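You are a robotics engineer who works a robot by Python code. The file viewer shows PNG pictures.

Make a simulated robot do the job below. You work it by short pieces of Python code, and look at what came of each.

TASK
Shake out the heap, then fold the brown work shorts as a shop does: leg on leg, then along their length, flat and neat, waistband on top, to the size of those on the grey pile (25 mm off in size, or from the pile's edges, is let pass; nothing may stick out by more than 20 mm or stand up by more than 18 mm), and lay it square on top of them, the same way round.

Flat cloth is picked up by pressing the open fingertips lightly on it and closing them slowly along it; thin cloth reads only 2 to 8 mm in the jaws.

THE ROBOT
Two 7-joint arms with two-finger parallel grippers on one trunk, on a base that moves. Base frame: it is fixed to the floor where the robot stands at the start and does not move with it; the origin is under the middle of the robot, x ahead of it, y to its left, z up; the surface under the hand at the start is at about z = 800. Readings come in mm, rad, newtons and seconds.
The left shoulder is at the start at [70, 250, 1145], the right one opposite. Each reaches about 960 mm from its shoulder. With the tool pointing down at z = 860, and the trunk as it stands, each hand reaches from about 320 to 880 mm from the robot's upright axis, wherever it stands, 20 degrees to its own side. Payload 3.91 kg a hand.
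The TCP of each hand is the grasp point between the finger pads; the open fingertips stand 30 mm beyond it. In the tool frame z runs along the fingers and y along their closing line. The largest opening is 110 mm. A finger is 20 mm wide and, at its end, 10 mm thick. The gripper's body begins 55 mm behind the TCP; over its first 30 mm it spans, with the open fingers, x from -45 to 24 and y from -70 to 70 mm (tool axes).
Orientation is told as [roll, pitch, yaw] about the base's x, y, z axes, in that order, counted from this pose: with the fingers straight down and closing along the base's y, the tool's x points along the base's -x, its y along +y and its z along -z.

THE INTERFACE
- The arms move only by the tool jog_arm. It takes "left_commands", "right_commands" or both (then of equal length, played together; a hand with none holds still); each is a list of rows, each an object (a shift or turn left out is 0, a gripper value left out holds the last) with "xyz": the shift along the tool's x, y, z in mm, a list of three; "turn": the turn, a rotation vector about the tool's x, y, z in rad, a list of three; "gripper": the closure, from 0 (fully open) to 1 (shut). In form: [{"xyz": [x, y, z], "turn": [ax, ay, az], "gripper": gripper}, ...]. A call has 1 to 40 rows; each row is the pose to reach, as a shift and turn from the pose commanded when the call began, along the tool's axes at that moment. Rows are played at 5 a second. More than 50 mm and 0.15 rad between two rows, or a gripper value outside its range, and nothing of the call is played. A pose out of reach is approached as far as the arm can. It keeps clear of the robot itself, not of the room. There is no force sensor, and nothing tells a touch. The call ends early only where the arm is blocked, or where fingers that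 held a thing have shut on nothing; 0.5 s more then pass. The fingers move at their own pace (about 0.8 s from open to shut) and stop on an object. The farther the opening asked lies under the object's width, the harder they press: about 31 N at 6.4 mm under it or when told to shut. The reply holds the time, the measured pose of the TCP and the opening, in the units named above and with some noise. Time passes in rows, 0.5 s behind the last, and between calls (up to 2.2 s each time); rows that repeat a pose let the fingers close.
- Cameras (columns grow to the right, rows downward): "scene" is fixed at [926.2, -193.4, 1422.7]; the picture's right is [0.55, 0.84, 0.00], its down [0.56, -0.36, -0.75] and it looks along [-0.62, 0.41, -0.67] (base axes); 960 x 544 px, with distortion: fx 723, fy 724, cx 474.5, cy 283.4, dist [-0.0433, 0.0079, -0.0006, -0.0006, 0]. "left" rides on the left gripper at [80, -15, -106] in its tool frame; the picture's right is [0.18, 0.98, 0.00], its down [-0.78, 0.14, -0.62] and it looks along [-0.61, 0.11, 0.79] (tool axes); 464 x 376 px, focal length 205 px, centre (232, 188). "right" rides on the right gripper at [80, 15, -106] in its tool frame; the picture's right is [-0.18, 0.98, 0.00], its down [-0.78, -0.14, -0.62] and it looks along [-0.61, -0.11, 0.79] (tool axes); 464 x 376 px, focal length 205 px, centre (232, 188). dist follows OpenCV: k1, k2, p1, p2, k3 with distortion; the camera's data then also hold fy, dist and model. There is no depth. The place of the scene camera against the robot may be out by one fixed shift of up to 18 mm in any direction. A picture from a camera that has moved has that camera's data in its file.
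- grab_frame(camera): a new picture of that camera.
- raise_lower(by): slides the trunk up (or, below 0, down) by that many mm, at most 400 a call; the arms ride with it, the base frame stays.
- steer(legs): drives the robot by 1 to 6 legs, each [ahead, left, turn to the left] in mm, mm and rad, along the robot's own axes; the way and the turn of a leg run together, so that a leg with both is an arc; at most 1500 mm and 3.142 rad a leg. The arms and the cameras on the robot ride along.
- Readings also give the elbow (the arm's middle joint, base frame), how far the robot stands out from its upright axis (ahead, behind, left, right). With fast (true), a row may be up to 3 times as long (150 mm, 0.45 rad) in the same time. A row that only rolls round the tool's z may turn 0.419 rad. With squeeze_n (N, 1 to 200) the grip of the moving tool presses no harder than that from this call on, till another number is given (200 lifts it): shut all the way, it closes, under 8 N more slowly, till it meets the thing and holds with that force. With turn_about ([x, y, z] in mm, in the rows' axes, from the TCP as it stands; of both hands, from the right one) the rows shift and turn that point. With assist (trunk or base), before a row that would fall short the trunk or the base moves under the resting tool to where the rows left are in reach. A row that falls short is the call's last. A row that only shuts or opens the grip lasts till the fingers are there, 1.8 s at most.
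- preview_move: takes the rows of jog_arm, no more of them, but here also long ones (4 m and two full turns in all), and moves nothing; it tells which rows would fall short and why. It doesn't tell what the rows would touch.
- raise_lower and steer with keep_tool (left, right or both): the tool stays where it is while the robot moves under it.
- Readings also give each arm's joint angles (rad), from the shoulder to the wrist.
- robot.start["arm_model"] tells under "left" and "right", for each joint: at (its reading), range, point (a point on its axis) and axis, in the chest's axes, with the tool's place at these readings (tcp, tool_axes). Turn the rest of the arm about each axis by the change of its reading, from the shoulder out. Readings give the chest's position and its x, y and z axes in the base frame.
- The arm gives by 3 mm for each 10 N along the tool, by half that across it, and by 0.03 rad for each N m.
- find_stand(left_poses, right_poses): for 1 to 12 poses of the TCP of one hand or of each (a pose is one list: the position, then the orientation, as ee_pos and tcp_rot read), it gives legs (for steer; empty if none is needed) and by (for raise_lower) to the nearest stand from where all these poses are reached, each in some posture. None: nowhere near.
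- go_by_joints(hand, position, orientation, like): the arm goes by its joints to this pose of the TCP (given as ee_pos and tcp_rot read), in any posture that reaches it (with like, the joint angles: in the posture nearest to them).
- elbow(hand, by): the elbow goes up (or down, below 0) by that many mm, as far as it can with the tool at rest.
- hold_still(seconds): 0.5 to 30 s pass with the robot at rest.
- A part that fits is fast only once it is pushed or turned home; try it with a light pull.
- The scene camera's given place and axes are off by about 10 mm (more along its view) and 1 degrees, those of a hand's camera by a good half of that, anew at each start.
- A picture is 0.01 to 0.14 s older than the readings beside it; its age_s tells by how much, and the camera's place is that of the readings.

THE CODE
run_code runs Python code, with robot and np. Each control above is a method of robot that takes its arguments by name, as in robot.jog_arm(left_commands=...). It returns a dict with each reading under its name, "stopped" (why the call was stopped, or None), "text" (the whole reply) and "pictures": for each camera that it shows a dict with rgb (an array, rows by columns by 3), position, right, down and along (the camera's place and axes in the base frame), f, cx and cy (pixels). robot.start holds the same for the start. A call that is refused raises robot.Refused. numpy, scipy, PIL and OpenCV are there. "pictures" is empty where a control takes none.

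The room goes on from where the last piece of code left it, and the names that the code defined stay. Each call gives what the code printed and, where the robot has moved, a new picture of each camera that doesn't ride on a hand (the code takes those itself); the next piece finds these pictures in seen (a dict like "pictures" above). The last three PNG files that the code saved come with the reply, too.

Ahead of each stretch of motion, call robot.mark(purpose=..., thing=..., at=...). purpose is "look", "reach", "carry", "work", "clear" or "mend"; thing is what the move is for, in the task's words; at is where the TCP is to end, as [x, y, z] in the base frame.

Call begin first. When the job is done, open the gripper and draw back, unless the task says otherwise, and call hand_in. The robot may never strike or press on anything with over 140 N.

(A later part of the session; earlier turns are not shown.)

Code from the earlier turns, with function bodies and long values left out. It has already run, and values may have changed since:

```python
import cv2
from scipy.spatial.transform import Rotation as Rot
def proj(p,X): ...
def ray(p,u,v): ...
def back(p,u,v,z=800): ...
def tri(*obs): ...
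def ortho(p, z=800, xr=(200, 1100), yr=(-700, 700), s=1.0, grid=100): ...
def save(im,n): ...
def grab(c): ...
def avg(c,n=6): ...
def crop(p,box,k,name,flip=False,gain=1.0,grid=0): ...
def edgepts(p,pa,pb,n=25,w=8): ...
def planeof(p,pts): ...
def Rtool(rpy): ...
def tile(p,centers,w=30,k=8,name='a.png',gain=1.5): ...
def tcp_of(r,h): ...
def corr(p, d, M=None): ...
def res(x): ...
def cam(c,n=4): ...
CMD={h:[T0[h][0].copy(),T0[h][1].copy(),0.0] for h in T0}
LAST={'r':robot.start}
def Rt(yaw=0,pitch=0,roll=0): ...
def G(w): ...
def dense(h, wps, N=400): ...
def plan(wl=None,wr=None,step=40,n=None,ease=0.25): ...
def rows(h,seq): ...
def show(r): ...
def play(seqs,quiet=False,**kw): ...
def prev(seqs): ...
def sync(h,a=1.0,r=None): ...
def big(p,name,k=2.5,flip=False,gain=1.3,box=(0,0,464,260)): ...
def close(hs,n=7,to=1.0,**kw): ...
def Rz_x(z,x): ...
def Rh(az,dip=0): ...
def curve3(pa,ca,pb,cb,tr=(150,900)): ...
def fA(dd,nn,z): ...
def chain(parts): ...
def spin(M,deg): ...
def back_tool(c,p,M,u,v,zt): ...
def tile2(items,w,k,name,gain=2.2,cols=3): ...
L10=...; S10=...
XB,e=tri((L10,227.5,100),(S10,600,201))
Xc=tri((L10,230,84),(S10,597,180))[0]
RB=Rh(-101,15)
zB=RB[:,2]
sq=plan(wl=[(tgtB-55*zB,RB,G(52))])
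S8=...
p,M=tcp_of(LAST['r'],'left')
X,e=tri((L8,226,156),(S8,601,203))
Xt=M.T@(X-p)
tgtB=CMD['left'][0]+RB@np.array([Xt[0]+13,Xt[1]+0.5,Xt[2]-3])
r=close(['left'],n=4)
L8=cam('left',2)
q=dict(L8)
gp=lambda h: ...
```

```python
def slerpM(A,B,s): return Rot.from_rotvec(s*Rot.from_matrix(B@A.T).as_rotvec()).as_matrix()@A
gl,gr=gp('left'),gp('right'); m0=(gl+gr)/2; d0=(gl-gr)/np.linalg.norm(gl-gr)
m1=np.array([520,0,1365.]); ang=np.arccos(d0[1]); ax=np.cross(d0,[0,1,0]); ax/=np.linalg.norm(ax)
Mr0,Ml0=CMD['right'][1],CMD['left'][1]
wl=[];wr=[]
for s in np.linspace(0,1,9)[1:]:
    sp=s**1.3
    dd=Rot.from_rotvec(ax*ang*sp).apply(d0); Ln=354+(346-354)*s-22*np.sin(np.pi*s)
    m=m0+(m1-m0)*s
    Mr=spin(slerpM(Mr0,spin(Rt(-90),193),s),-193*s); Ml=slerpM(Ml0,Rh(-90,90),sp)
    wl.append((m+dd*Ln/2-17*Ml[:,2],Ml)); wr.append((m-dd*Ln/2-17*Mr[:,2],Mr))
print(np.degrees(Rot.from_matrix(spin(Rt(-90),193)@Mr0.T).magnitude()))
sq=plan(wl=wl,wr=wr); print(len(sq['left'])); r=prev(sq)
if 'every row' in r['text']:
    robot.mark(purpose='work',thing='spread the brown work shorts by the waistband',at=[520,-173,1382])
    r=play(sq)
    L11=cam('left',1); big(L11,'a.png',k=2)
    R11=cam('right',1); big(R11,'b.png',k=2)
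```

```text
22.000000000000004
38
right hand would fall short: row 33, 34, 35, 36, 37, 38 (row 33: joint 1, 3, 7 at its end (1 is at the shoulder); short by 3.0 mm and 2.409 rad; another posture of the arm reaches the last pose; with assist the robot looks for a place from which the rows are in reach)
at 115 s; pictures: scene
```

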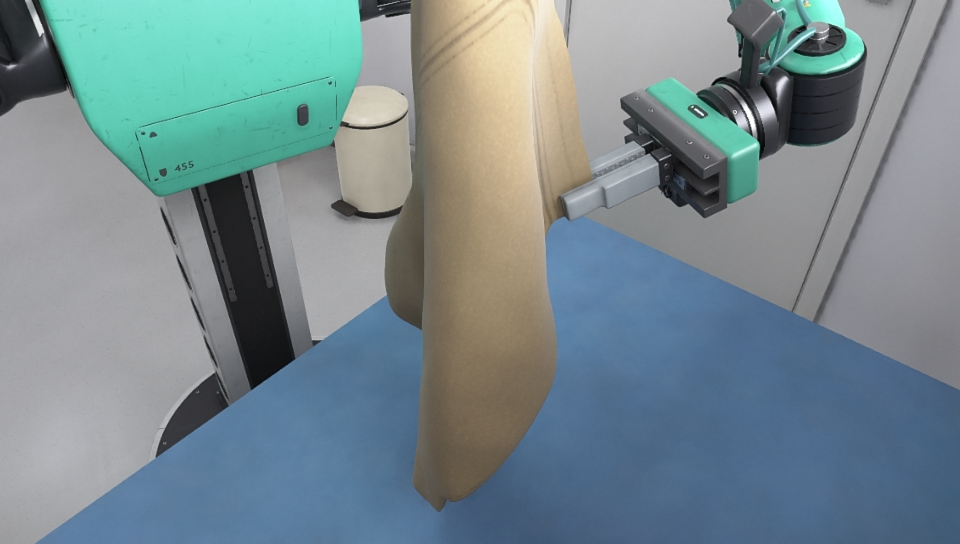

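```python
def rows(h,seq):
    p0,M0,_=CMD[h]; out=[]; last=np.zeros(3)
    for p,M,g in seq:
        rv=Rot.from_matrix(M0.T@M).as_rotvec(); a=np.linalg.norm(rv)
        if a>1.5:
            alt=rv*(1-2*np.pi/a)
            if np.linalg.norm(alt-last)<np.linalg.norm(rv-last): rv=alt
        last=rv
        out.append({'xyz':[float(a) for a in M0.T@(p-p0)],'turn':[float(a) for a in rv],'gripper':float(np.clip(g,0,1))})
    return out
r=prev(sq)
if 'every row' in r['text']:
    robot.mark(purpose='work',thing='spread the brown work shorts by the waistband',at=[520,-173,1382])
    r=play(sq)
    L11=cam('left',1); big(L11,'a.png',k=2)
    R11=cam('right',1); big(R11,'b.png',k=2)
```

```text
every row is in reach
left [ 518.1  172.6 1382.9] [ 0.  -0.1 89.9] w 4.5 err [-1.9 -0.4  0.9] [ 0.002 -0.    -0.002] q [ 2.66  0.45 -2.11  1.37 -0.67  1.82 -0.81]
right [ 518.5 -173.4 1383.2] [  0.   0. -90.] w 3.7 err [-1.5 -0.4  1.2] [-0.  0. -0.] q [ 2.54  0.5  -1.9   1.37 -0.78  1.9  -0.71]
t 124.1 stopped None chest [4.1, 0.2, 1145.5]
at 126 s; pictures: scene, a.png, b.png
```

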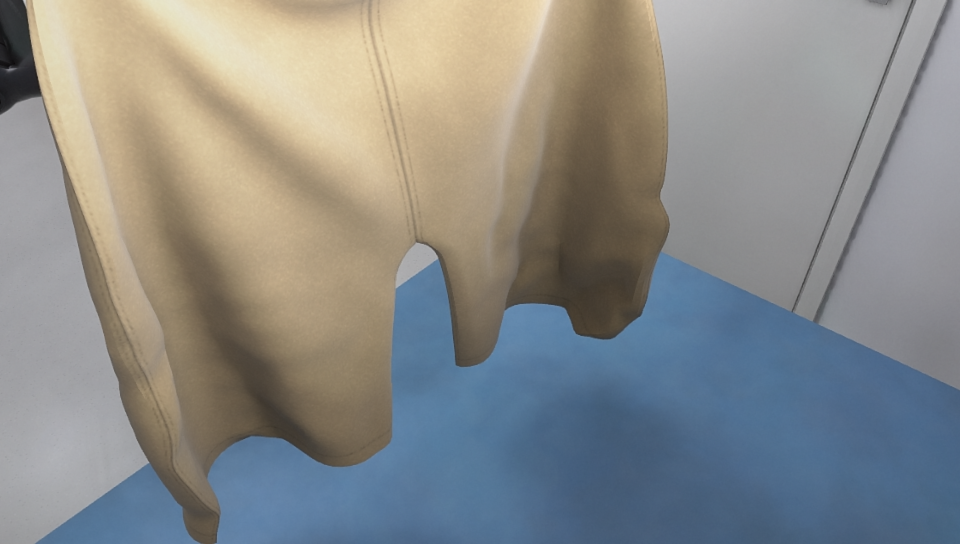

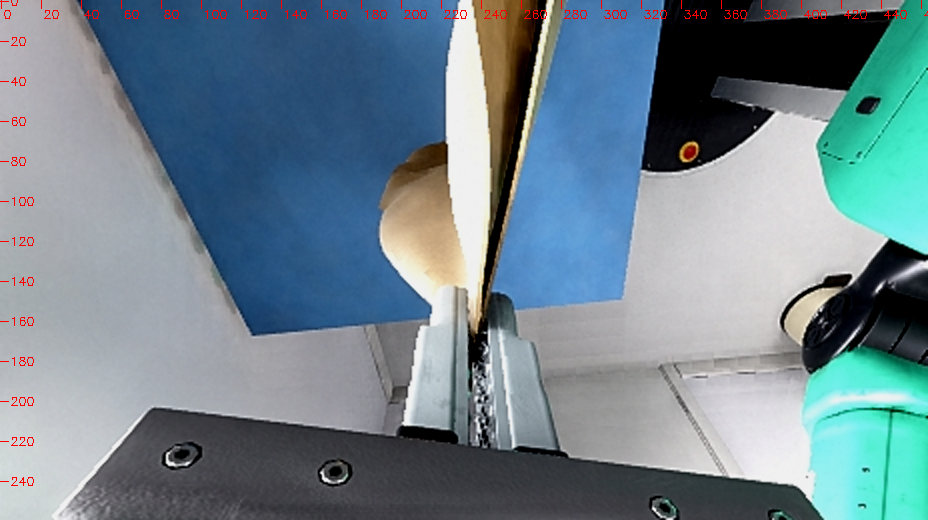

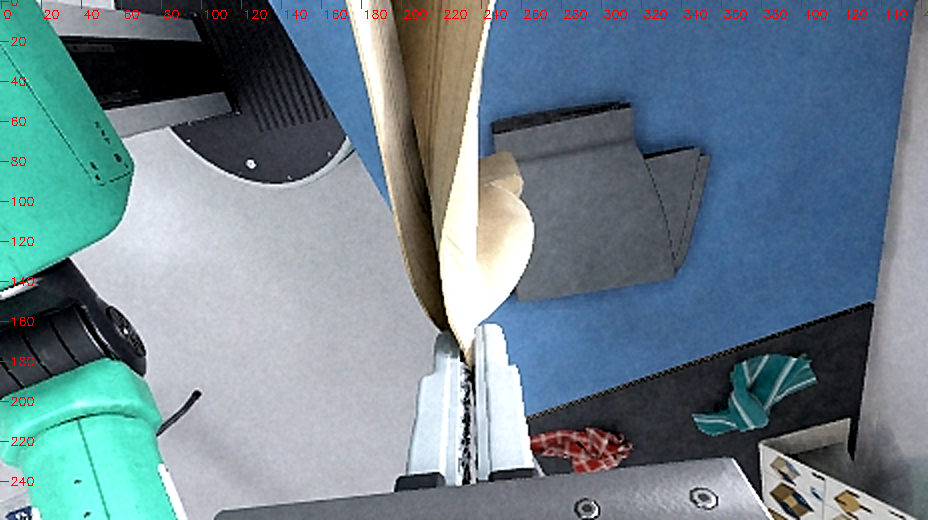

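```python
S11=cam('scene',1); save(S11['rgb'],'s.png')
def backx(p,u,v,x):
    dd=ray(p,u,v); return p['position']+dd*(x-p['position'][0])/dd[0]
for q in [(417,242),(390,441),(456,365)]: print(q,[backx(S11,*q,x).round() for x in (500,520,540)])
TH=0.284; EX=np.array([np.cos(TH),np.sin(TH),0]); EY=np.array([-EX[1],EX[0],0]); EZ=np.array([0,0,1.])
def W(u,v,z): return EX*u+EY*v+EZ*z
def UV(X): return np.array([X@EX,X@EY,X[2]])
RT=Rot.from_euler('z',TH).as_matrix()
def Rtab(M): return RT@M
def emulate(wl,wr,base,dz=0,lead=None,verbose=True):
    # base=(u,v,theta deg in table frame). Map world poses into the present robot frame and preview
    b=LAST['r']['robot x, y, heading']; Rb=Rot.from_euler('z',b[2]).as_matrix(); pb=np.array([b[0],b[1],0])
    Rn=Rot.from_euler('z',TH+np.radians(base[2])).as_matrix(); pn=W(base[0],base[1],0)
    f=lambda w:(Rb@Rn.T@(np.array(w[0])-pn)+pb-[0,0,dz],Rb@Rn.T@w[1],1.0)
    seqs={'left':[f(w) for w in wl],'right':[f(w) for w in wr]}
    r=robot.preview_move(**{h+'_commands':rows(h,s) for h,s in seqs.items()})
    return r['text']
def Rlay(h,tilt):  # tilt>0: fingers lean toward +u
    return Rtab(Rot.from_euler('y',-np.radians(tilt)).as_matrix()@Rt(90 if h=='left' else -90))
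vc=20
lay=[(330,1350,0),(255,1290,0),(255,1270,0),(400,1160,-5),(560,1000,-10),(700,865,-15),(745,835,-15)]
for base,dz in (((0,20,0),0),((0,70,10),0),((0,50,5),0),((0,20,0),60),((0,20,0),-60)):
    print(base,dz,emulate([(W(u,vc+178,z),Rlay('left',t)) for u,z,t in lay],[(W(u,vc-178,z),Rlay('right',t)) for u,z,t in lay],base,dz))
```

```text
(417, 242) [array([ 500.,   33., 1064.]), array([ 520.,   22., 1082.]), array([ 540.,   12., 1099.])]
(390, 441) [array([500., -13., 828.]), array([520., -21., 857.]), array([540., -29., 885.])]
(456, 365) [array([500.,  68., 894.]), array([520.,  56., 919.]), array([540.,  44., 945.])]
(0, 20, 0) 0 every row is in reach
(0, 70, 10) 0 left hand would fall short: row 7 (row 7: joint 4 at its end (1 is at the shoulder); short by 16.0 mm and 0.0 rad; no clear posture reaches the last pose from here; it does with the base 100.0 mm ahead and 0.0 to the left; it does with the tool turned by [-0.087, -0.524, 0.0] rad about the base axes; with assist the robot looks for a place from which the rows are in reach)
(0, 50, 5) 0 every row is in reach
(0, 20, 0) 60 every row is in reach
(0, 20, 0) -60 every row is in reach
at 128 s; pictures: scene, s.png
```

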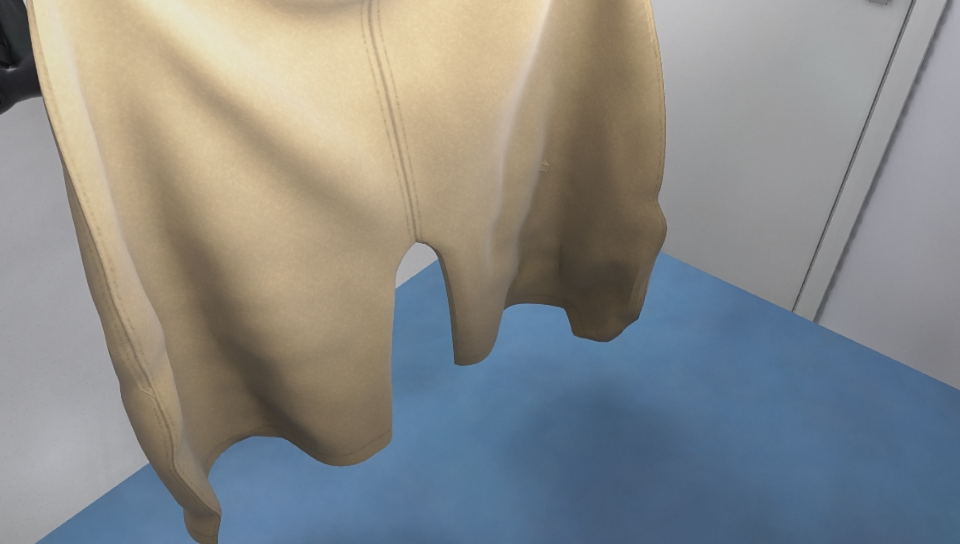

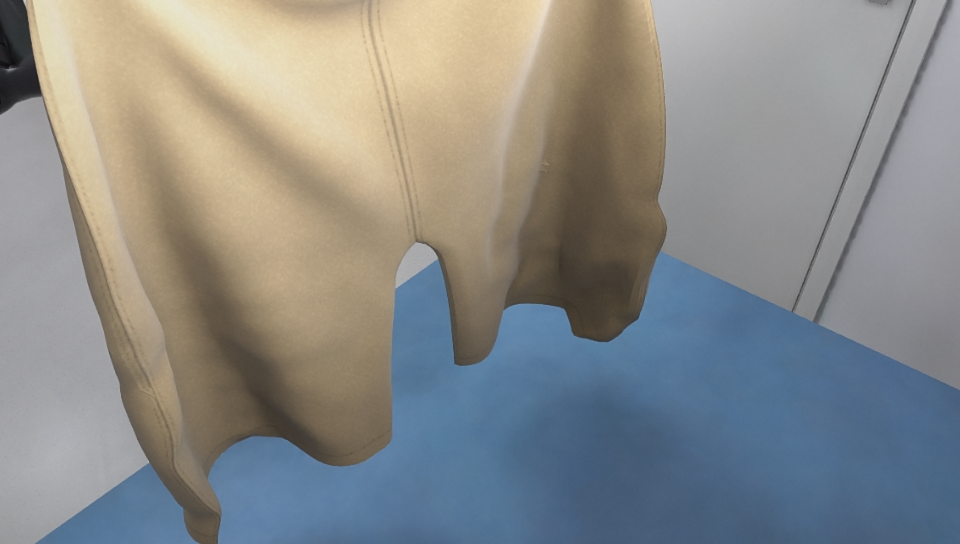

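```python
def Rl0(h,tilt): return Rot.from_euler('y',-np.radians(tilt)).as_matrix()@Rt(90 if h=='left' else -90)
A_=(565,1440,22);B_=(470,1350,0);C_=(510,1375,5)
pat=[A_,A_,B_,B_,A_,A_,B_,B_,A_,A_,B_,B_,(490,1365,3),C_,C_]
seqs={h:[(np.array([x,sg*175.,z]),Rl0(h,t),1.0) for x,z,t in pat] for h,sg in (('left',1),('right',-1))}
r=prev(seqs)
if 'every row' in r['text']:
    robot.mark(purpose='work',thing='shake out the brown work shorts',at=[510,-175,1375])
    r=play(seqs,fast=True)
    save(cam('scene',1)['rgb'],'s.png')
    r=robot.hold_still(seconds=2.5); LAST['r']=r
    L11=cam('left',1); R11=cam('right',1); save(np.hstack([cv2.resize(p['rgb'][:260],None,fx=1.7,fy=1.7) for p in (L11,R11)]),'a.png')
```

```text
every row is in reach
left [ 509.1  174.9 1376. ] [-4.9  0.1 89.9] w 3.2 err [-0.9 -0.1  1. ] [-0.002  0.002 -0.002] q [ 2.66  0.52 -2.04  1.47 -0.75  1.77 -0.74]
right [ 508.6 -175.6 1375.9] [  4.9  -0.1 -90.2] w 3.7 err [-1.4 -0.6  0.9] [-0.001  0.002 -0.003] q [ 2.57  0.55 -1.89  1.47 -0.83  1.84 -0.67]
t 131.0 stopped None chest [4.3, 0.1, 1144.1]
at 136 s; pictures: scene, s.png, a.png
```

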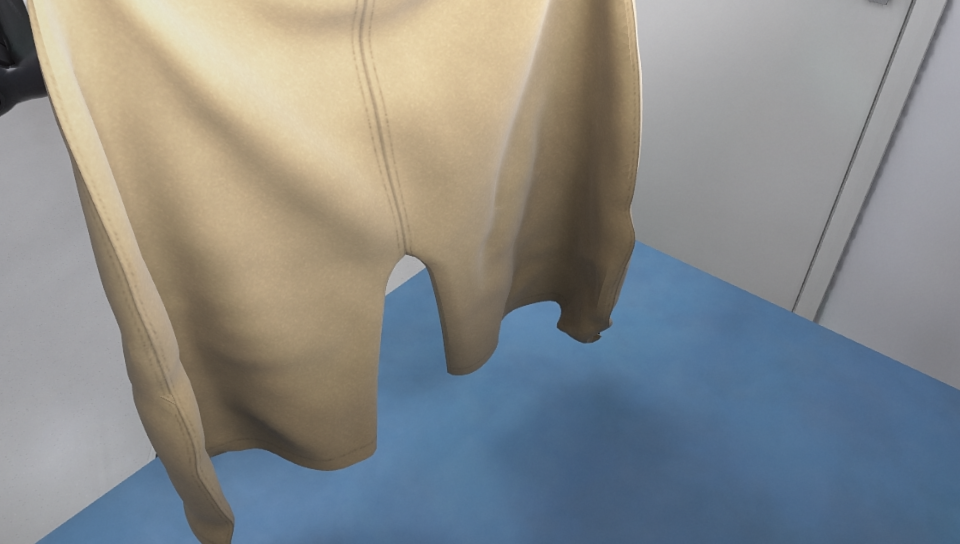

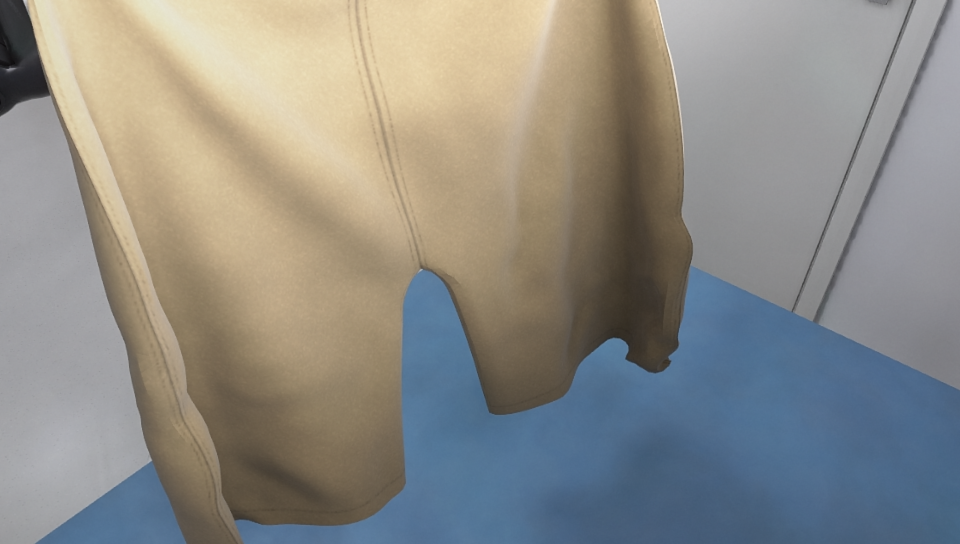

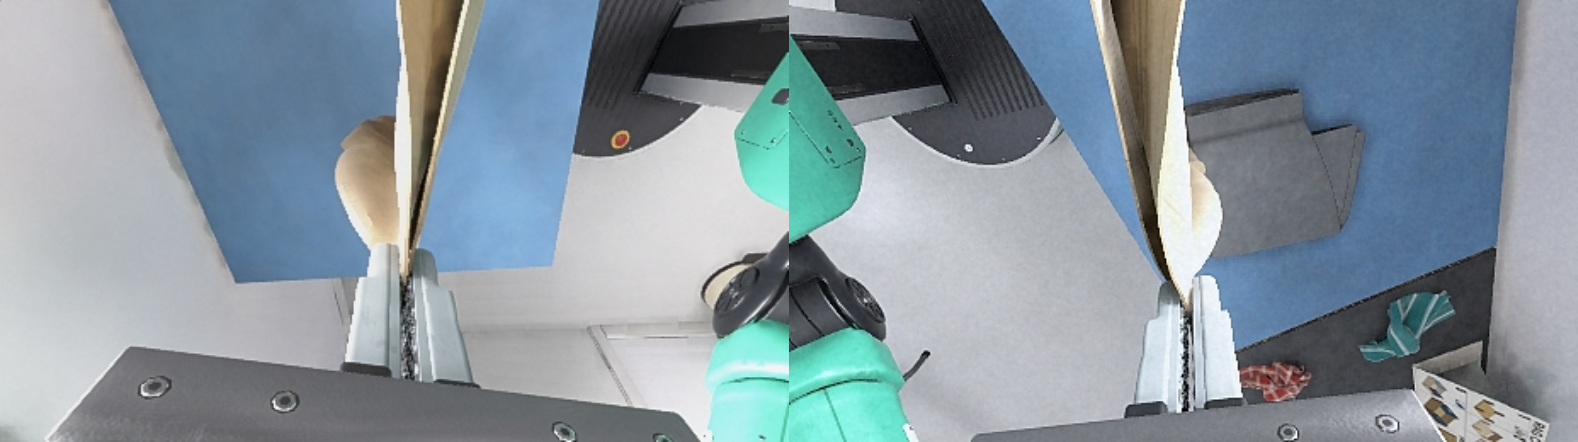

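```python
L11=cam('left',4); R11=cam('right',4)
tile2([(L11,(238,165)),(R11,(232,175))],35,8,'a.png',gain=1.3,cols=2)
def Redge(az,dip,roll):
    # table frame: fingers toward azimuth az (0 = +u), dipping; roll 0 = camera up, + = camera toward -v (right)
    return Rtab(spin(Rh(az,dip),roll))
print(Redge(0,45,90)[:,0]@EY)
vc=10
def legfold(az0,az1,dip,n=8):
    wl=[];wr=[]
    for s in np.linspace(0,1,n+1):
        a=np.pi*s
        wl.append((W(262,vc-280*np.cos(a),815+230*np.sin(a)),Redge(az0+(az1-az0)*s,dip,90-180*s)))
        wr.append((W(735,vc-178*np.cos(a),835+150*np.sin(a)),spin(Rlay('right',0),180*s)))
    return wl,wr
for base,dz in (((0,20,0),0),((0,60,10),0),((0,100,5),0),((0,60,10),80),((0,40,20),60)):
  for az0,az1,dip in ((-35,0,45),(-35,-25,55)):
    wl,wr=legfold(az0,az1,dip)
    wl=[(W(500,200,1050),Rlay('left',0)),(W(330,0,950),Redge(az0,60,90))]+wl; wr=[(W(600,-168,1050),Rlay('right',0)),wr[0]]+wr
    print(base,dz,(az0,az1,dip),emulate(wl,wr,base,dz)[:420]); print()
```

```text
-1.0
(0, 20, 0) 0 (-35, 0, 45) left hand would fall short: row 3, 4, 5, 6, 7, 8, 9, 10, 11 (row 3: the arm would meet the robot's body; short by 149.0 mm and 0.14 rad; the last pose is in reach with the trunk moved by 100.0 mm; with assist the robot looks for a place from which the rows are in reach)
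right hand would fall short: row 10, 11 (row 10: joint 2 at its end (1 is at the shoulder); short by 15.0 mm and 0.087 rad; no clear posture reaches 

(0, 20, 0) 0 (-35, -25, 55) left hand would fall short: row 3, 4, 5, 6, 7, 8, 9, 10, 11 (row 3: the arm would meet the robot's body; short by 106.0 mm and 0.017 rad; the last pose is in reach with the trunk moved by 100.0 mm; with assist the robot looks for a place from which the rows are in reach)
right hand would fall short: row 10, 11 (row 10: the arm would meet the other arm; short by 18.0 mm and 0.122 rad; no clear posture reaches the last

(0, 60, 10) 0 (-35, 0, 45) left hand would fall short: row 3, 4, 5, 6, 7, 8, 9, 10, 11 (row 3: the arm would meet the robot's body; short by 207.0 mm and 0.175 rad; the last pose is in reach with the trunk moved by 100.0 mm; with assist the robot looks for a place from which the rows are in reach)

(0, 60, 10) 0 (-35, -25, 55) left hand would fall short: row 3, 4, 5, 6, 7, 8, 9, 10, 11 (row 3: the arm would meet the robot's body; short by 198.0 mm and 0.052 rad; the last pose is in reach with the trunk moved by 100.0 mm; with assist the robot looks for a place from which the rows are in reach)

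(0, 100, 5) 0 (-35, 0, 45) left hand would fall short: row 3, 4, 5, 6, 7, 8, 9, 10, 11 (row 3: the arm would meet the robot's body; short by 192.0 mm and 0.175 rad; the last pose is in reach with the trunk moved by 100.0 mm; with assist the robot looks for a place from which the rows are in reach)

(0, 100, 5) 0 (-35, -25, 55) left hand would fall short: row 3, 4, 5, 6, 7, 8, 9, 10, 11 (row 3: the arm would meet the robot's body; short by 184.0 mm and 0.052 rad; the last pose is in reach with the trunk moved by 100.0 mm; with assist the robot looks for a place from which the rows are in reach)

(0, 60, 10) 80 (-35, 0, 45) left hand would fall short: row 3, 4, 5, 6, 7, 8, 9, 10, 11 (row 3: the arm would meet the robot's body; short by 207.0 mm and 0.175 rad; another posture of the arm reaches the last pose; with assist the robot looks for a place from which the rows are in reach)

(0, 60, 10) 80 (-35, -25, 55) left hand would fall short: row 3, 4, 5, 6, 7, 8, 9, 10, 11 (row 3: the arm would meet the robot's body; short by 191.0 mm and 0.052 rad; another posture of the arm reaches the last pose; with assist the robot looks for a place from which the rows are in reach)

(0, 40, 20) 60 (-35, 0, 45) left hand would fall short: row 3, 4, 5, 6, 7, 8, 9, 10, 11 (row 3: the arm would meet the robot's body; short by 238.0 mm and 0.209 rad; another posture of the arm reaches the last pose; with assist the robot looks for a place from which the rows are in reach)

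(0, 40, 20) 60 (-35, -25, 55) left hand would fall short: row 3, 4, 5, 6, 7, 8, 9, 10, 11 (row 3: the arm would meet the robot's body; short by 231.0 mm and 0.07 rad; another posture of the arm reaches the last pose; with assist the robot looks for a place from which the rows are in reach)
at 147 s; pictures: scene, a.png
```

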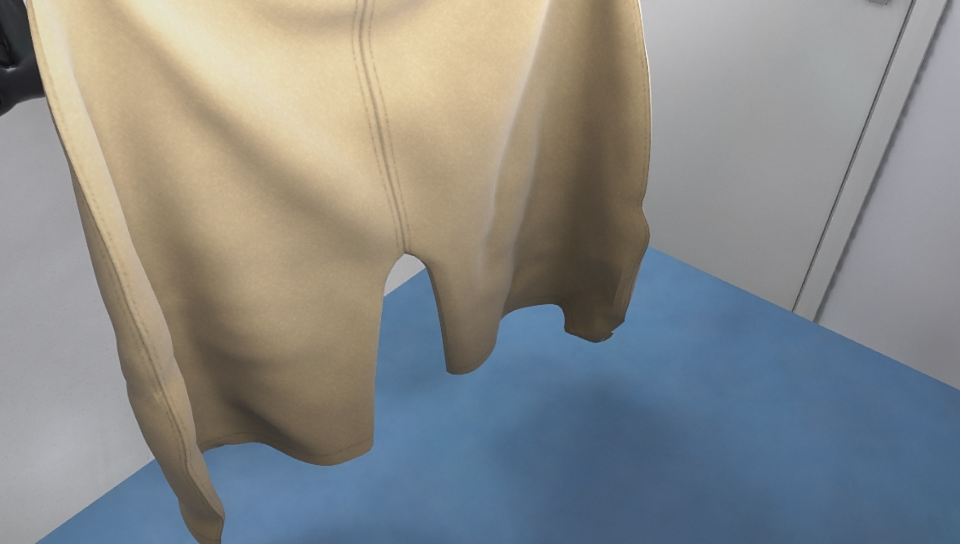

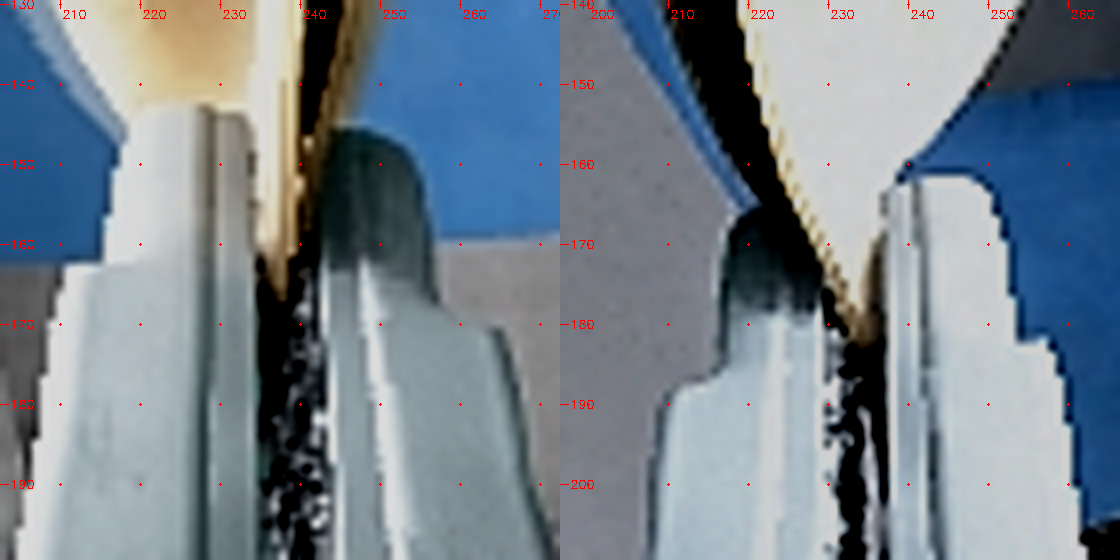

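```python
vc=10; hw=172
lay1=[(330,1370,5),(175,1340,10),(170,1150,0),(170,990,-10),(260,920,-20),(400,875,-25),(600,860,-15)]
for base,dz in (((-170,-140,0),0),((-170,-100,0),0)):
    print('lay1',base,emulate([(W(u,vc+hw,z),Rlay('left',t)) for u,z,t in lay1],[(W(u,vc-hw,z),Rlay('right',t)) for u,z,t in lay1],base,dz)[:400])
lay2=[(500,1100,0),(600,860,-15),(700,845,-8),(750,835,0)]
for base,dz in (((-40,-140,0),0),((-20,-140,0),0),((0,-140,0),0)):
    print('lay2',base,emulate([(W(u,vc+hw,z),Rlay('left',t)) for u,z,t in lay2],[(W(u,vc-hw,z),Rlay('right',t)) for u,z,t in lay2],base,dz)[:300])
def Wrot(tilt,roll): return spin(Rlay('right',tilt),roll)
for base,dz in (((-40,-140,0),0),((-40,-200,0),0),((-40,-200,0),80),((-70,-200,0),0)):
  for az0,dip in ((-35,45),(-20,55)):
    wl=[(W(500,100,1050),Rlay('left',0)),(W(330,-100,950),Redge(az0,60,90)),(W(230,-260,840),Redge(az0,dip,90)),(W(265,-275,810),Redge(az0,dip,90)),(W(268,-240,920),Redge(az0,60,50)),(W(272,-150,1000),Redge(az0,72,0))]
    wr=[(W(600,-168,1050),Rlay('right',0)),(W(745,vc-hw,835),Wrot(5,0)),(W(745,vc-hw,835),Wrot(5,0)),(W(745,vc-hw,835),Wrot(5,0)),(W(745,-150,885),Wrot(10,40)),(W(745,-130,925),Wrot(10,90))]
    print('ph1',base,dz,az0,dip,emulate(wl,wr,base,dz)[:330])
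```

```text
lay1 (-170, -140, 0) right hand would fall short: row 7 (row 7: the arm is stretched; short by 17.0 mm and 0.017 rad; no clear posture reaches the last pose from here; it does with the base 100.0 mm ahead and 0.0 to the left; it does with the tool turned by [0.349, -0.367, -0.087] rad about the base axes; with assist the robot looks for a place from which the rows are in reach)
lay1 (-170, -100, 0) right hand would fall short: row 7 (row 7: the arm is stretched; short by 3.0 mm and 0.0 rad; the last pose is in reach with the trunk moved by -50.0 mm; with assist the robot looks for a place from which the rows are in reach)
lay2 (-40, -140, 0) every row is in reach
lay2 (-20, -140, 0) every row is in reach
lay2 (0, -140, 0) every row is in reach
ph1 (-40, -140, 0) 0 -35 45 left hand would fall short: row 2, 3, 4 (row 2: joint 4 at its end (1 is at the shoulder); short by 22.0 mm and 0.07 rad; another posture of the arm reaches the last pose; with assist the robot looks for a place from which the rows are in reach)
ph1 (-40, -140, 0) 0 -20 55 left hand would fall short: row 2, 3 (row 2: joint 4 at its end (1 is at the shoulder); short by 12.0 mm and 0.035 rad; another posture of the arm reaches the last pose; with assist the robot looks for a place from which the rows are in reach)
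ph1 (-40, -200, 0) 0 -35 45 left hand would fall short: row 2, 3, 4, 5, 6 (row 2: joint 4 at its end (1 is at the shoulder); short by 65.0 mm and 0.192 rad; the last pose is in reach with the trunk moved by -100.0 mm; with assist the robot looks for a place from which the rows are in reach)
ph1 (-40, -200, 0) 0 -20 55 left hand would fall short: row 2, 3, 4, 5, 6 (row 2: joint 4 at its end (1 is at the shoulder); short by 68.0 mm and 0.157 rad; the last pose is in reach with the trunk moved by -100.0 mm; with assist the robot looks for a place from which the rows are in reach)
ph1 (-40, -200, 0) 80 -35 45 left hand would fall short: row 2, 3, 6 (row 2: joint 4 at its end (1 is at the shoulder); short by 44.0 mm and 0.122 rad; the last pose is in reach with the trunk moved by 100.0 mm; with assist the robot looks for a place from which the rows are in reach)
right hand would fall short: row 2, 3, 4 (row 2: joint 4 at its end (1 is
ph1 (-40, -200, 0) 80 -20 55 left hand would fall short: row 2, 3, 6 (row 2: joint 4 at its end (1 is at the shoulder); short by 47.0 mm and 0.105 rad; the last pose is in reach with the trunk moved by 100.0 mm; with assist the robot looks for a place from which the rows are in reach)
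right hand would fall short: row 2, 3, 4 (row 2: joint 4 at its end (1 is
ph1 (-70, -200, 0) 0 -35 45 left hand would fall short: row 2, 3 (row 2: joint 4 at its end (1 is at the shoulder); short by 19.0 mm and 0.052 rad; another posture of the arm reaches the last pose; with assist the robot looks for a place from which the rows are in reach)
right hand would fall short: row 2, 3, 4, 5, 6 (row 2: the arm is stretched; short by 
ph1 (-70, -200, 0) 0 -20 55 left hand would fall short: row 2, 3 (row 2: joint 4 at its end (1 is at the shoulder); short by 22.0 mm and 0.052 rad; another posture of the arm reaches the last pose; with assist the robot looks for a place from which the rows are in reach)
right hand would fall short: row 2, 3, 4, 5, 6 (row 2: the arm is stretched; short by
at 147 s; pictures: scene
```

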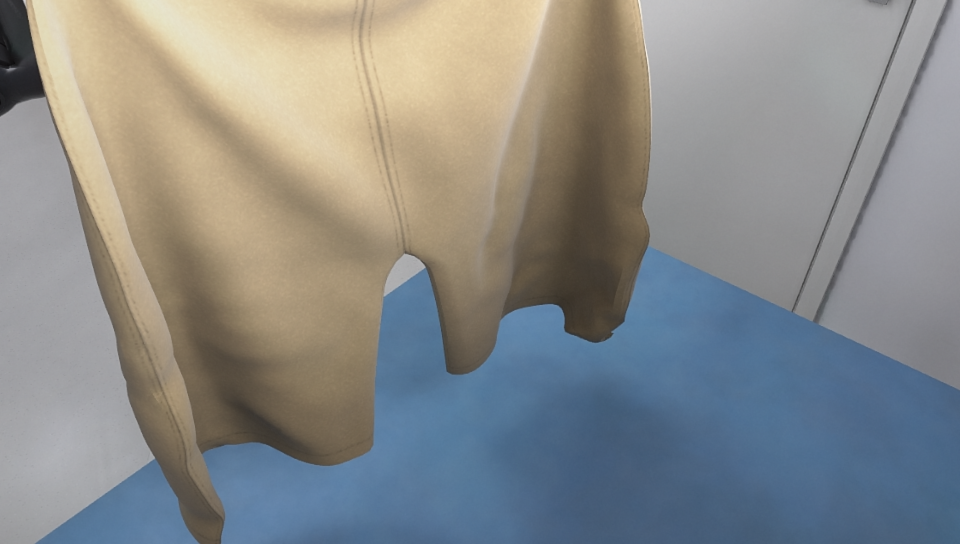

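```python
def base_uv(r=None):
    b=(r or LAST['r'])['robot x, y, heading']; return np.array([*UV(np.array([b[0],b[1],0]))[:2],np.degrees(b[2]-TH)])
def drive(u,v,th,keep=None):
    b=np.array(LAST['r']['robot x, y, heading'],float); c0=np.array(LAST['r']['chest position'])
    tgt=W(u,v,0)[:2]; dth=TH+np.radians(th)-b[2]
    Rb=np.array([[np.cos(b[2]),-np.sin(b[2])],[np.sin(b[2]),np.cos(b[2])]]); dl=Rb.T@(tgt-b[:2])
    if abs(dth)>1e-3:
        V=np.array([[np.sin(dth),-(1-np.cos(dth))],[1-np.cos(dth),np.sin(dth)]])/dth; dl=np.linalg.solve(V,dl)
    else: dth=0.
    old={h:tcp_of(LAST['r'],h) for h in CMD}
    kw={'keep_tool':keep} if keep else {}
    r=robot.steer(legs=[[float(dl[0]),float(dl[1]),float(dth)]],**kw); LAST['r']=r
    for h in CMD:
        p,M=tcp_of(r,h); dR=M@old[h][1].T
        CMD[h][0]=p+dR@(CMD[h][0]-old[h][0]); CMD[h][1]=dR@CMD[h][1]
    print('base',base_uv().round(1),r['robot x, y, heading'],r['stopped']); 
    for h in CMD: print(h,'uv',UV(CMD[h][0]).round(1),r[h+'_grip_width'])
    return r
robot.mark(purpose='carry',thing='brown work shorts to the table edge',at=[float(a) for a in W(175,vc-hw,1340)])
r=drive(-170,-120,0); print(r['text'])
L12=cam('left',1); R12=cam('right',1); save(np.hstack([cv2.resize(p['rgb'][:260],None,fx=1.7,fy=1.7) for p in (L12,R12)]),'a.png')
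save(ortho(R12,z=824,xr=(200,1100),yr=(-800,200),s=0.9),'b.png')
```

```text
base [-167.2 -118.    -0.1] [-127.4, -160.1, 0.282] None
left uv [ 346.1   54.3 1375. ] 3.2
right uv [ 345.5 -296.3 1374.9] 3.7
t: 148.8
left_ee_pos: [315.7, 148.3, 1376.0]
left_tcp_rot: [-0.086, 0.002, 1.848]
left_grip_width: 3.2
left_joint angles: [2.662, 0.515, -2.04, 1.471, -0.749, 1.77, -0.744]
left_elbow: [-10.0, 321.0, 1457.1]
right_ee_pos: [412.8, -188.8, 1375.7]
right_tcp_rot: [0.086, 0.0, -1.295]
right_grip_width: 3.7
right_joint angles: [2.571, 0.548, -1.892, 1.471, -0.831, 1.838, -0.67]
right_elbow: [253.1, -512.0, 1437.1]
trunk travel left (down, up): [-580.0, 360.0]
robot x, y, heading: [-127.4, -160.1, 0.282]
stands out: [560.0, 290.0, 510.0, 520.0]
chest position: [-120.4, -159.5, 1144.2]
chest axes: [[0.9609, 0.2769, -0.0034], [-0.2769, 0.9609, 0.0001], [0.0033, 0.0008, 1.0]]
at 150 s; pictures: scene, a.png, b.png
```

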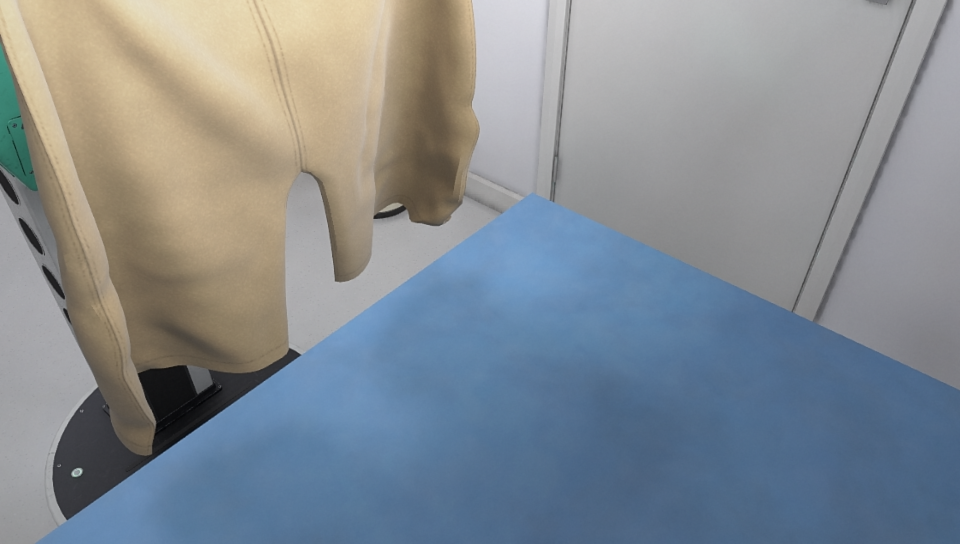

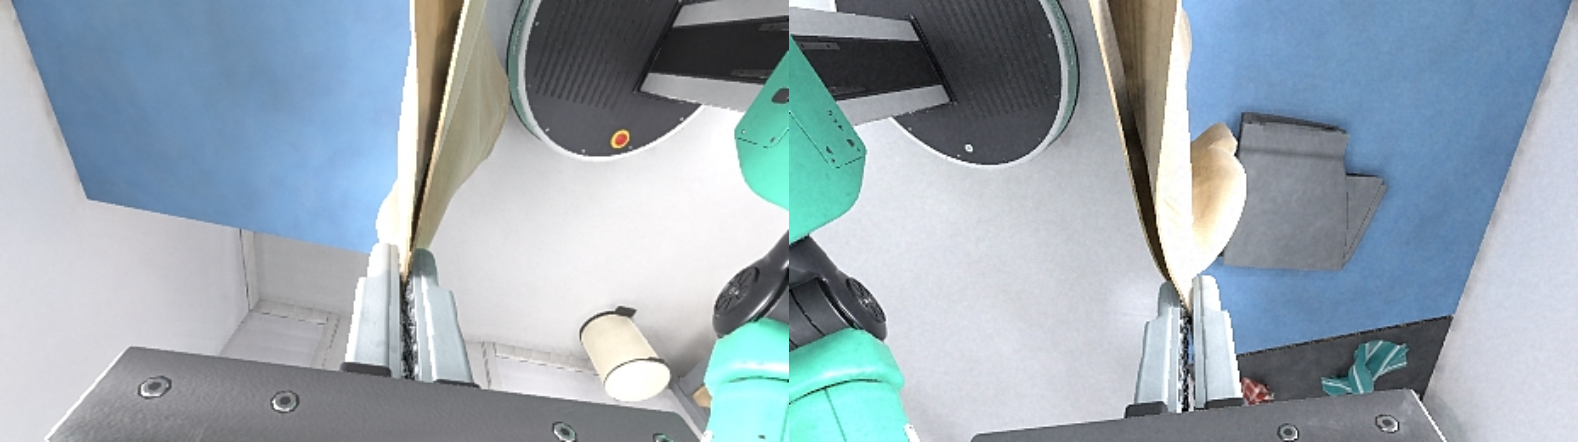

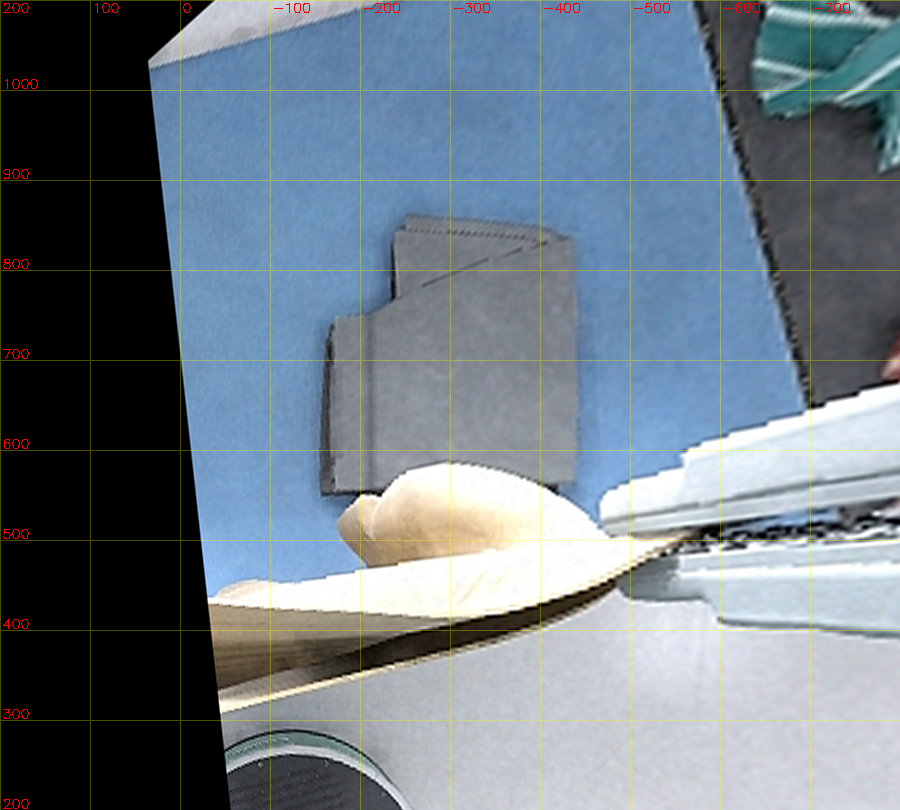

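```python
S12=cam('scene',1)
for q in [(147,452),(440,224),(285,355)]: print([UV(back(S12,*q,z)).round() for z in (880,900,920)])
vc=12
def both(path): return dict(wl=[(W(u,vc+hw,z),Rlay('left',t)) for u,z,t in path],wr=[(W(u,vc-hw,z),Rlay('right',t)) for u,z,t in path])
kw=both([(200,1355,8),(152,1280,5),(152,1100,0),(185,965,-10),(270,900,-22),(345,878,-28)])
kw['wl'][0]=(W(200,150,1355),Rlay('left',8)); kw['wr'][0]=(W(200,150-2*hw,1355),Rlay('right',8))
sq=plan(**kw,step=30); r=prev(sq); print(len(sq['left']))
if 'every row' in r['text']:
    robot.mark(purpose='work',thing='lay the brown work shorts flat over the table edge',at=[float(a) for a in W(345,vc-hw,878)])
    r=play(sq)
    L12=cam('left',1); R12=cam('right',1); save(np.hstack([cv2.resize(p['rgb'][:260],None,fx=1.7,fy=1.7) for p in (L12,R12)]),'a.png')
```

```text
[array([ 347., -332.,  880.]), array([ 364., -336.,  900.]), array([ 382., -340.,  920.])]
[array([314., 103., 880.]), array([332.,  83., 900.]), array([351.,  64., 920.])]
[array([ 346., -171.,  880.]), array([ 364., -181.,  900.]), array([ 381., -191.,  920.])]
every row is in reach
35
left [278.4 271.7 878.5] [ 27.7   0.3 106. ] w 3.2 err [-1.2 -1.6  0.5] [-0.003 -0.007 -0.005] q [ 1.79  0.84 -2.13  1.72 -1.13  1.5  -0.84]
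right [374.6 -57.2 878.8] [-28.   -0.2 -73.9] w 3.7 err [-1.4 -0.3  0.8] [-0.003 -0.001 -0.003] q [ 1.8   0.26 -2.15  1.58 -0.85  1.29 -0.56]
t 162.5 stopped None chest [-120.1, -157.6, 1144.5]
at 164 s; pictures: scene, a.png
```

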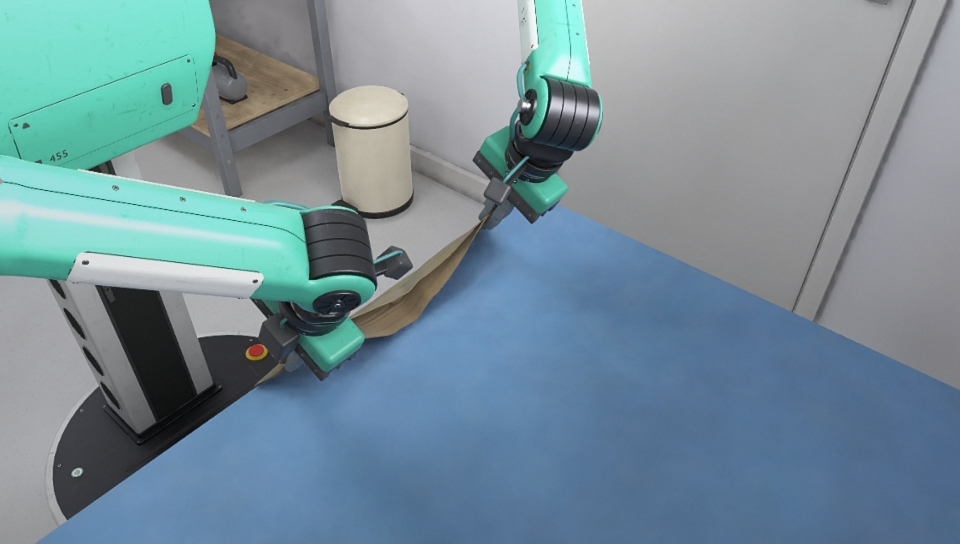

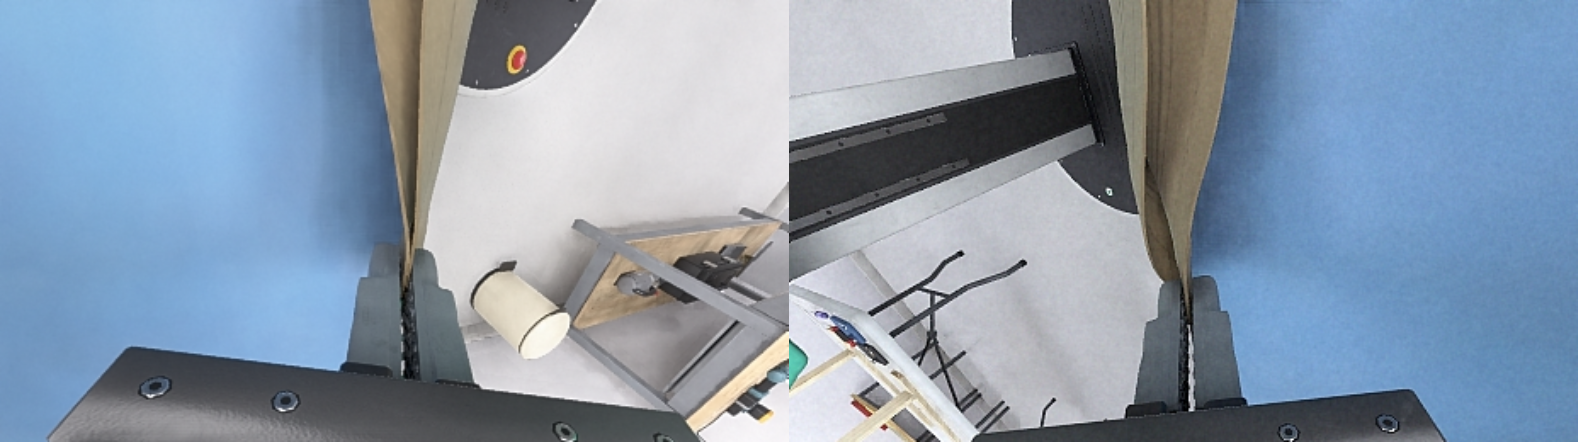

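```python
sq=plan(**both([(440,862,-30),(545,856,-22)]),step=22); r=prev(sq)
if 'every row' in r['text']:
    r=play(sq)
    L12=cam('left',1); R12=cam('right',1); save(np.hstack([cv2.resize(p['rgb'][:260],None,fx=1.7,fy=1.7) for p in (L12,R12)]),'a.png')
```

```text
every row is in reach
left [470.5 326.5 856. ] [ 22.1   0.2 106.1] w 3.2 err [-1.1 -2.8  0. ] [-0.004  0.001 -0.003] q [ 1.62  0.46 -2.06  0.89 -1.09  1.6  -1.23]
right [567.4  -2.1 857.3] [-22.3  -0.3 -73.7] w 3.7 err [-0.6 -1.2  1.3] [-0.006  0.003  0.001] q [ 1.59 -0.03 -2.13  0.64 -0.89  1.59 -1.01]
t 170.2 stopped None chest [-118.8, -157.6, 1142.7]
at 172 s; pictures: scene, a.png
```

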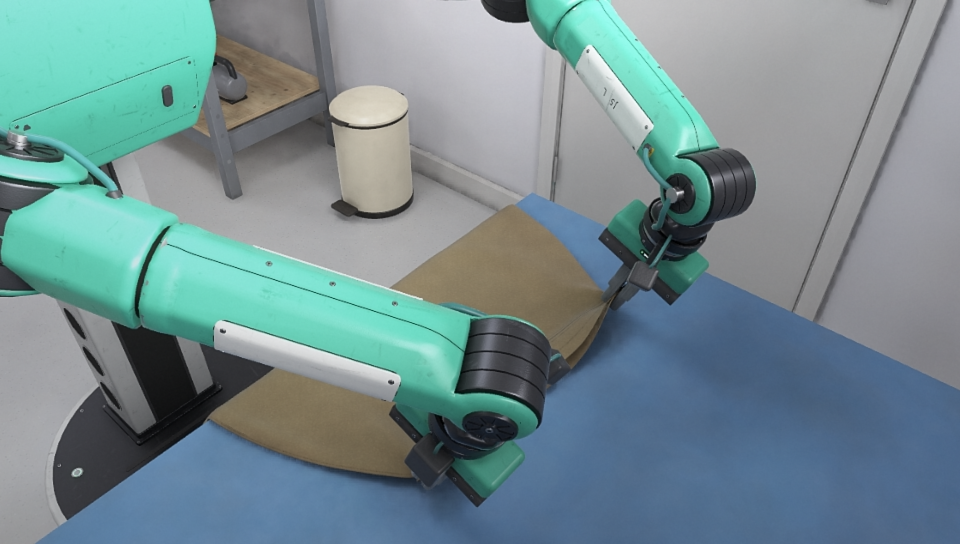

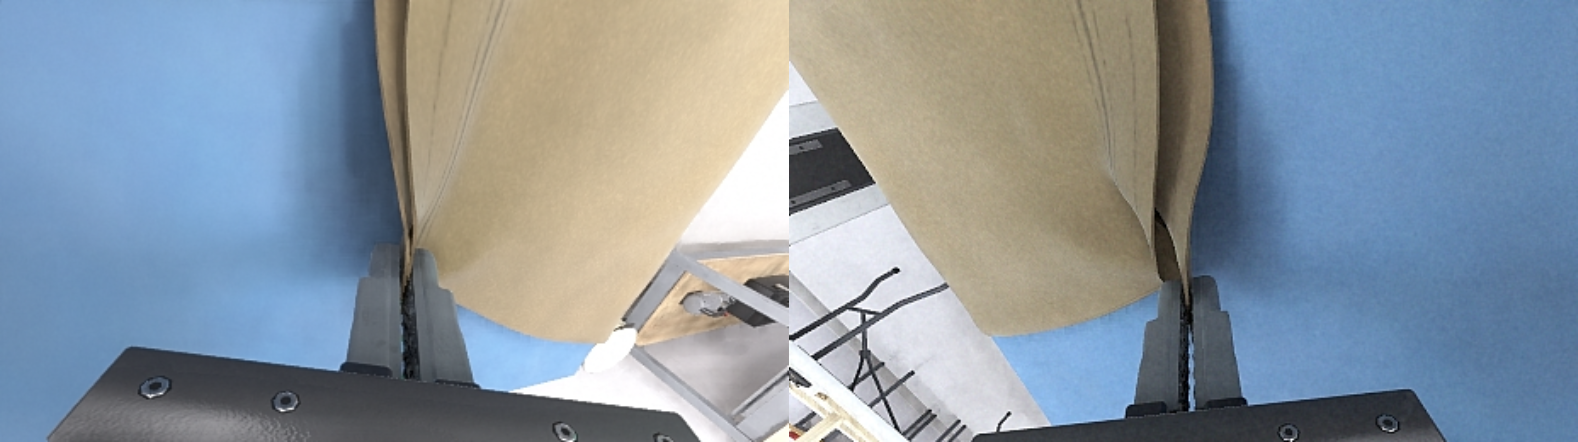

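```python
def orthoT(p,z=804,ur=(180,880),vr=(-380,400),s=1.3,grid=50,gain=1.0):
    us=np.arange(ur[1],ur[0],-1/s); vs=np.arange(vr[1],vr[0],-1/s)
    V,U=np.meshgrid(vs,us); P=U[...,None]*EX+V[...,None]*EY+z*EZ
    uv=proj(p,P).astype(np.float32)
    im=cv2.remap(p['rgb'],uv[...,0],uv[...,1],cv2.INTER_CUBIC).copy()
    if gain!=1: im=np.clip((im.astype(float)-p['rgb'].mean())*gain+140,0,255).astype(np.uint8)
    if grid:
        ov=im.copy()
        for x in range(int(np.ceil(ur[0]/grid)*grid),int(ur[1])+1,grid):
            r=int(round((ur[1]-x)*s)); cv2.line(ov,(0,r),(im.shape[1],r),(255,255,0),1)
            for a in (im,ov): cv2.putText(a,str(x),(2,r-2),0,0.45,(255,0,0),1)
        for y in range(int(np.ceil(vr[0]/grid)*grid),int(vr[1])+1,grid):
            c=int(round((vr[1]-y)*s)); cv2.line(ov,(c,0),(c,im.shape[0]),(255,255,0),1)
            for a in (im,ov): cv2.putText(a,str(y),(c+2,12),0,0.45,(255,0,0),1)
        im=cv2.addWeighted(im,0.75,ov,0.25,0)
    return im
r=drive(-30,-120,0)
S13=cam('scene',2); save(orthoT(S13),'a.png')
L12=cam('left',1); R12=cam('right',1); save(np.hstack([cv2.resize(p['rgb'][:260],None,fx=1.7,fy=1.7) for p in (L12,R12)]),'b.png')
```

```text
base [ -27.5 -120.6    0. ] [7.4, -123.5, 0.284] None
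left uv [680.2 186.7 856.2] 3.2
right uv [ 681.8 -157.1  856.6] 3.7
at 175 s; pictures: scene, a.png, b.png
```

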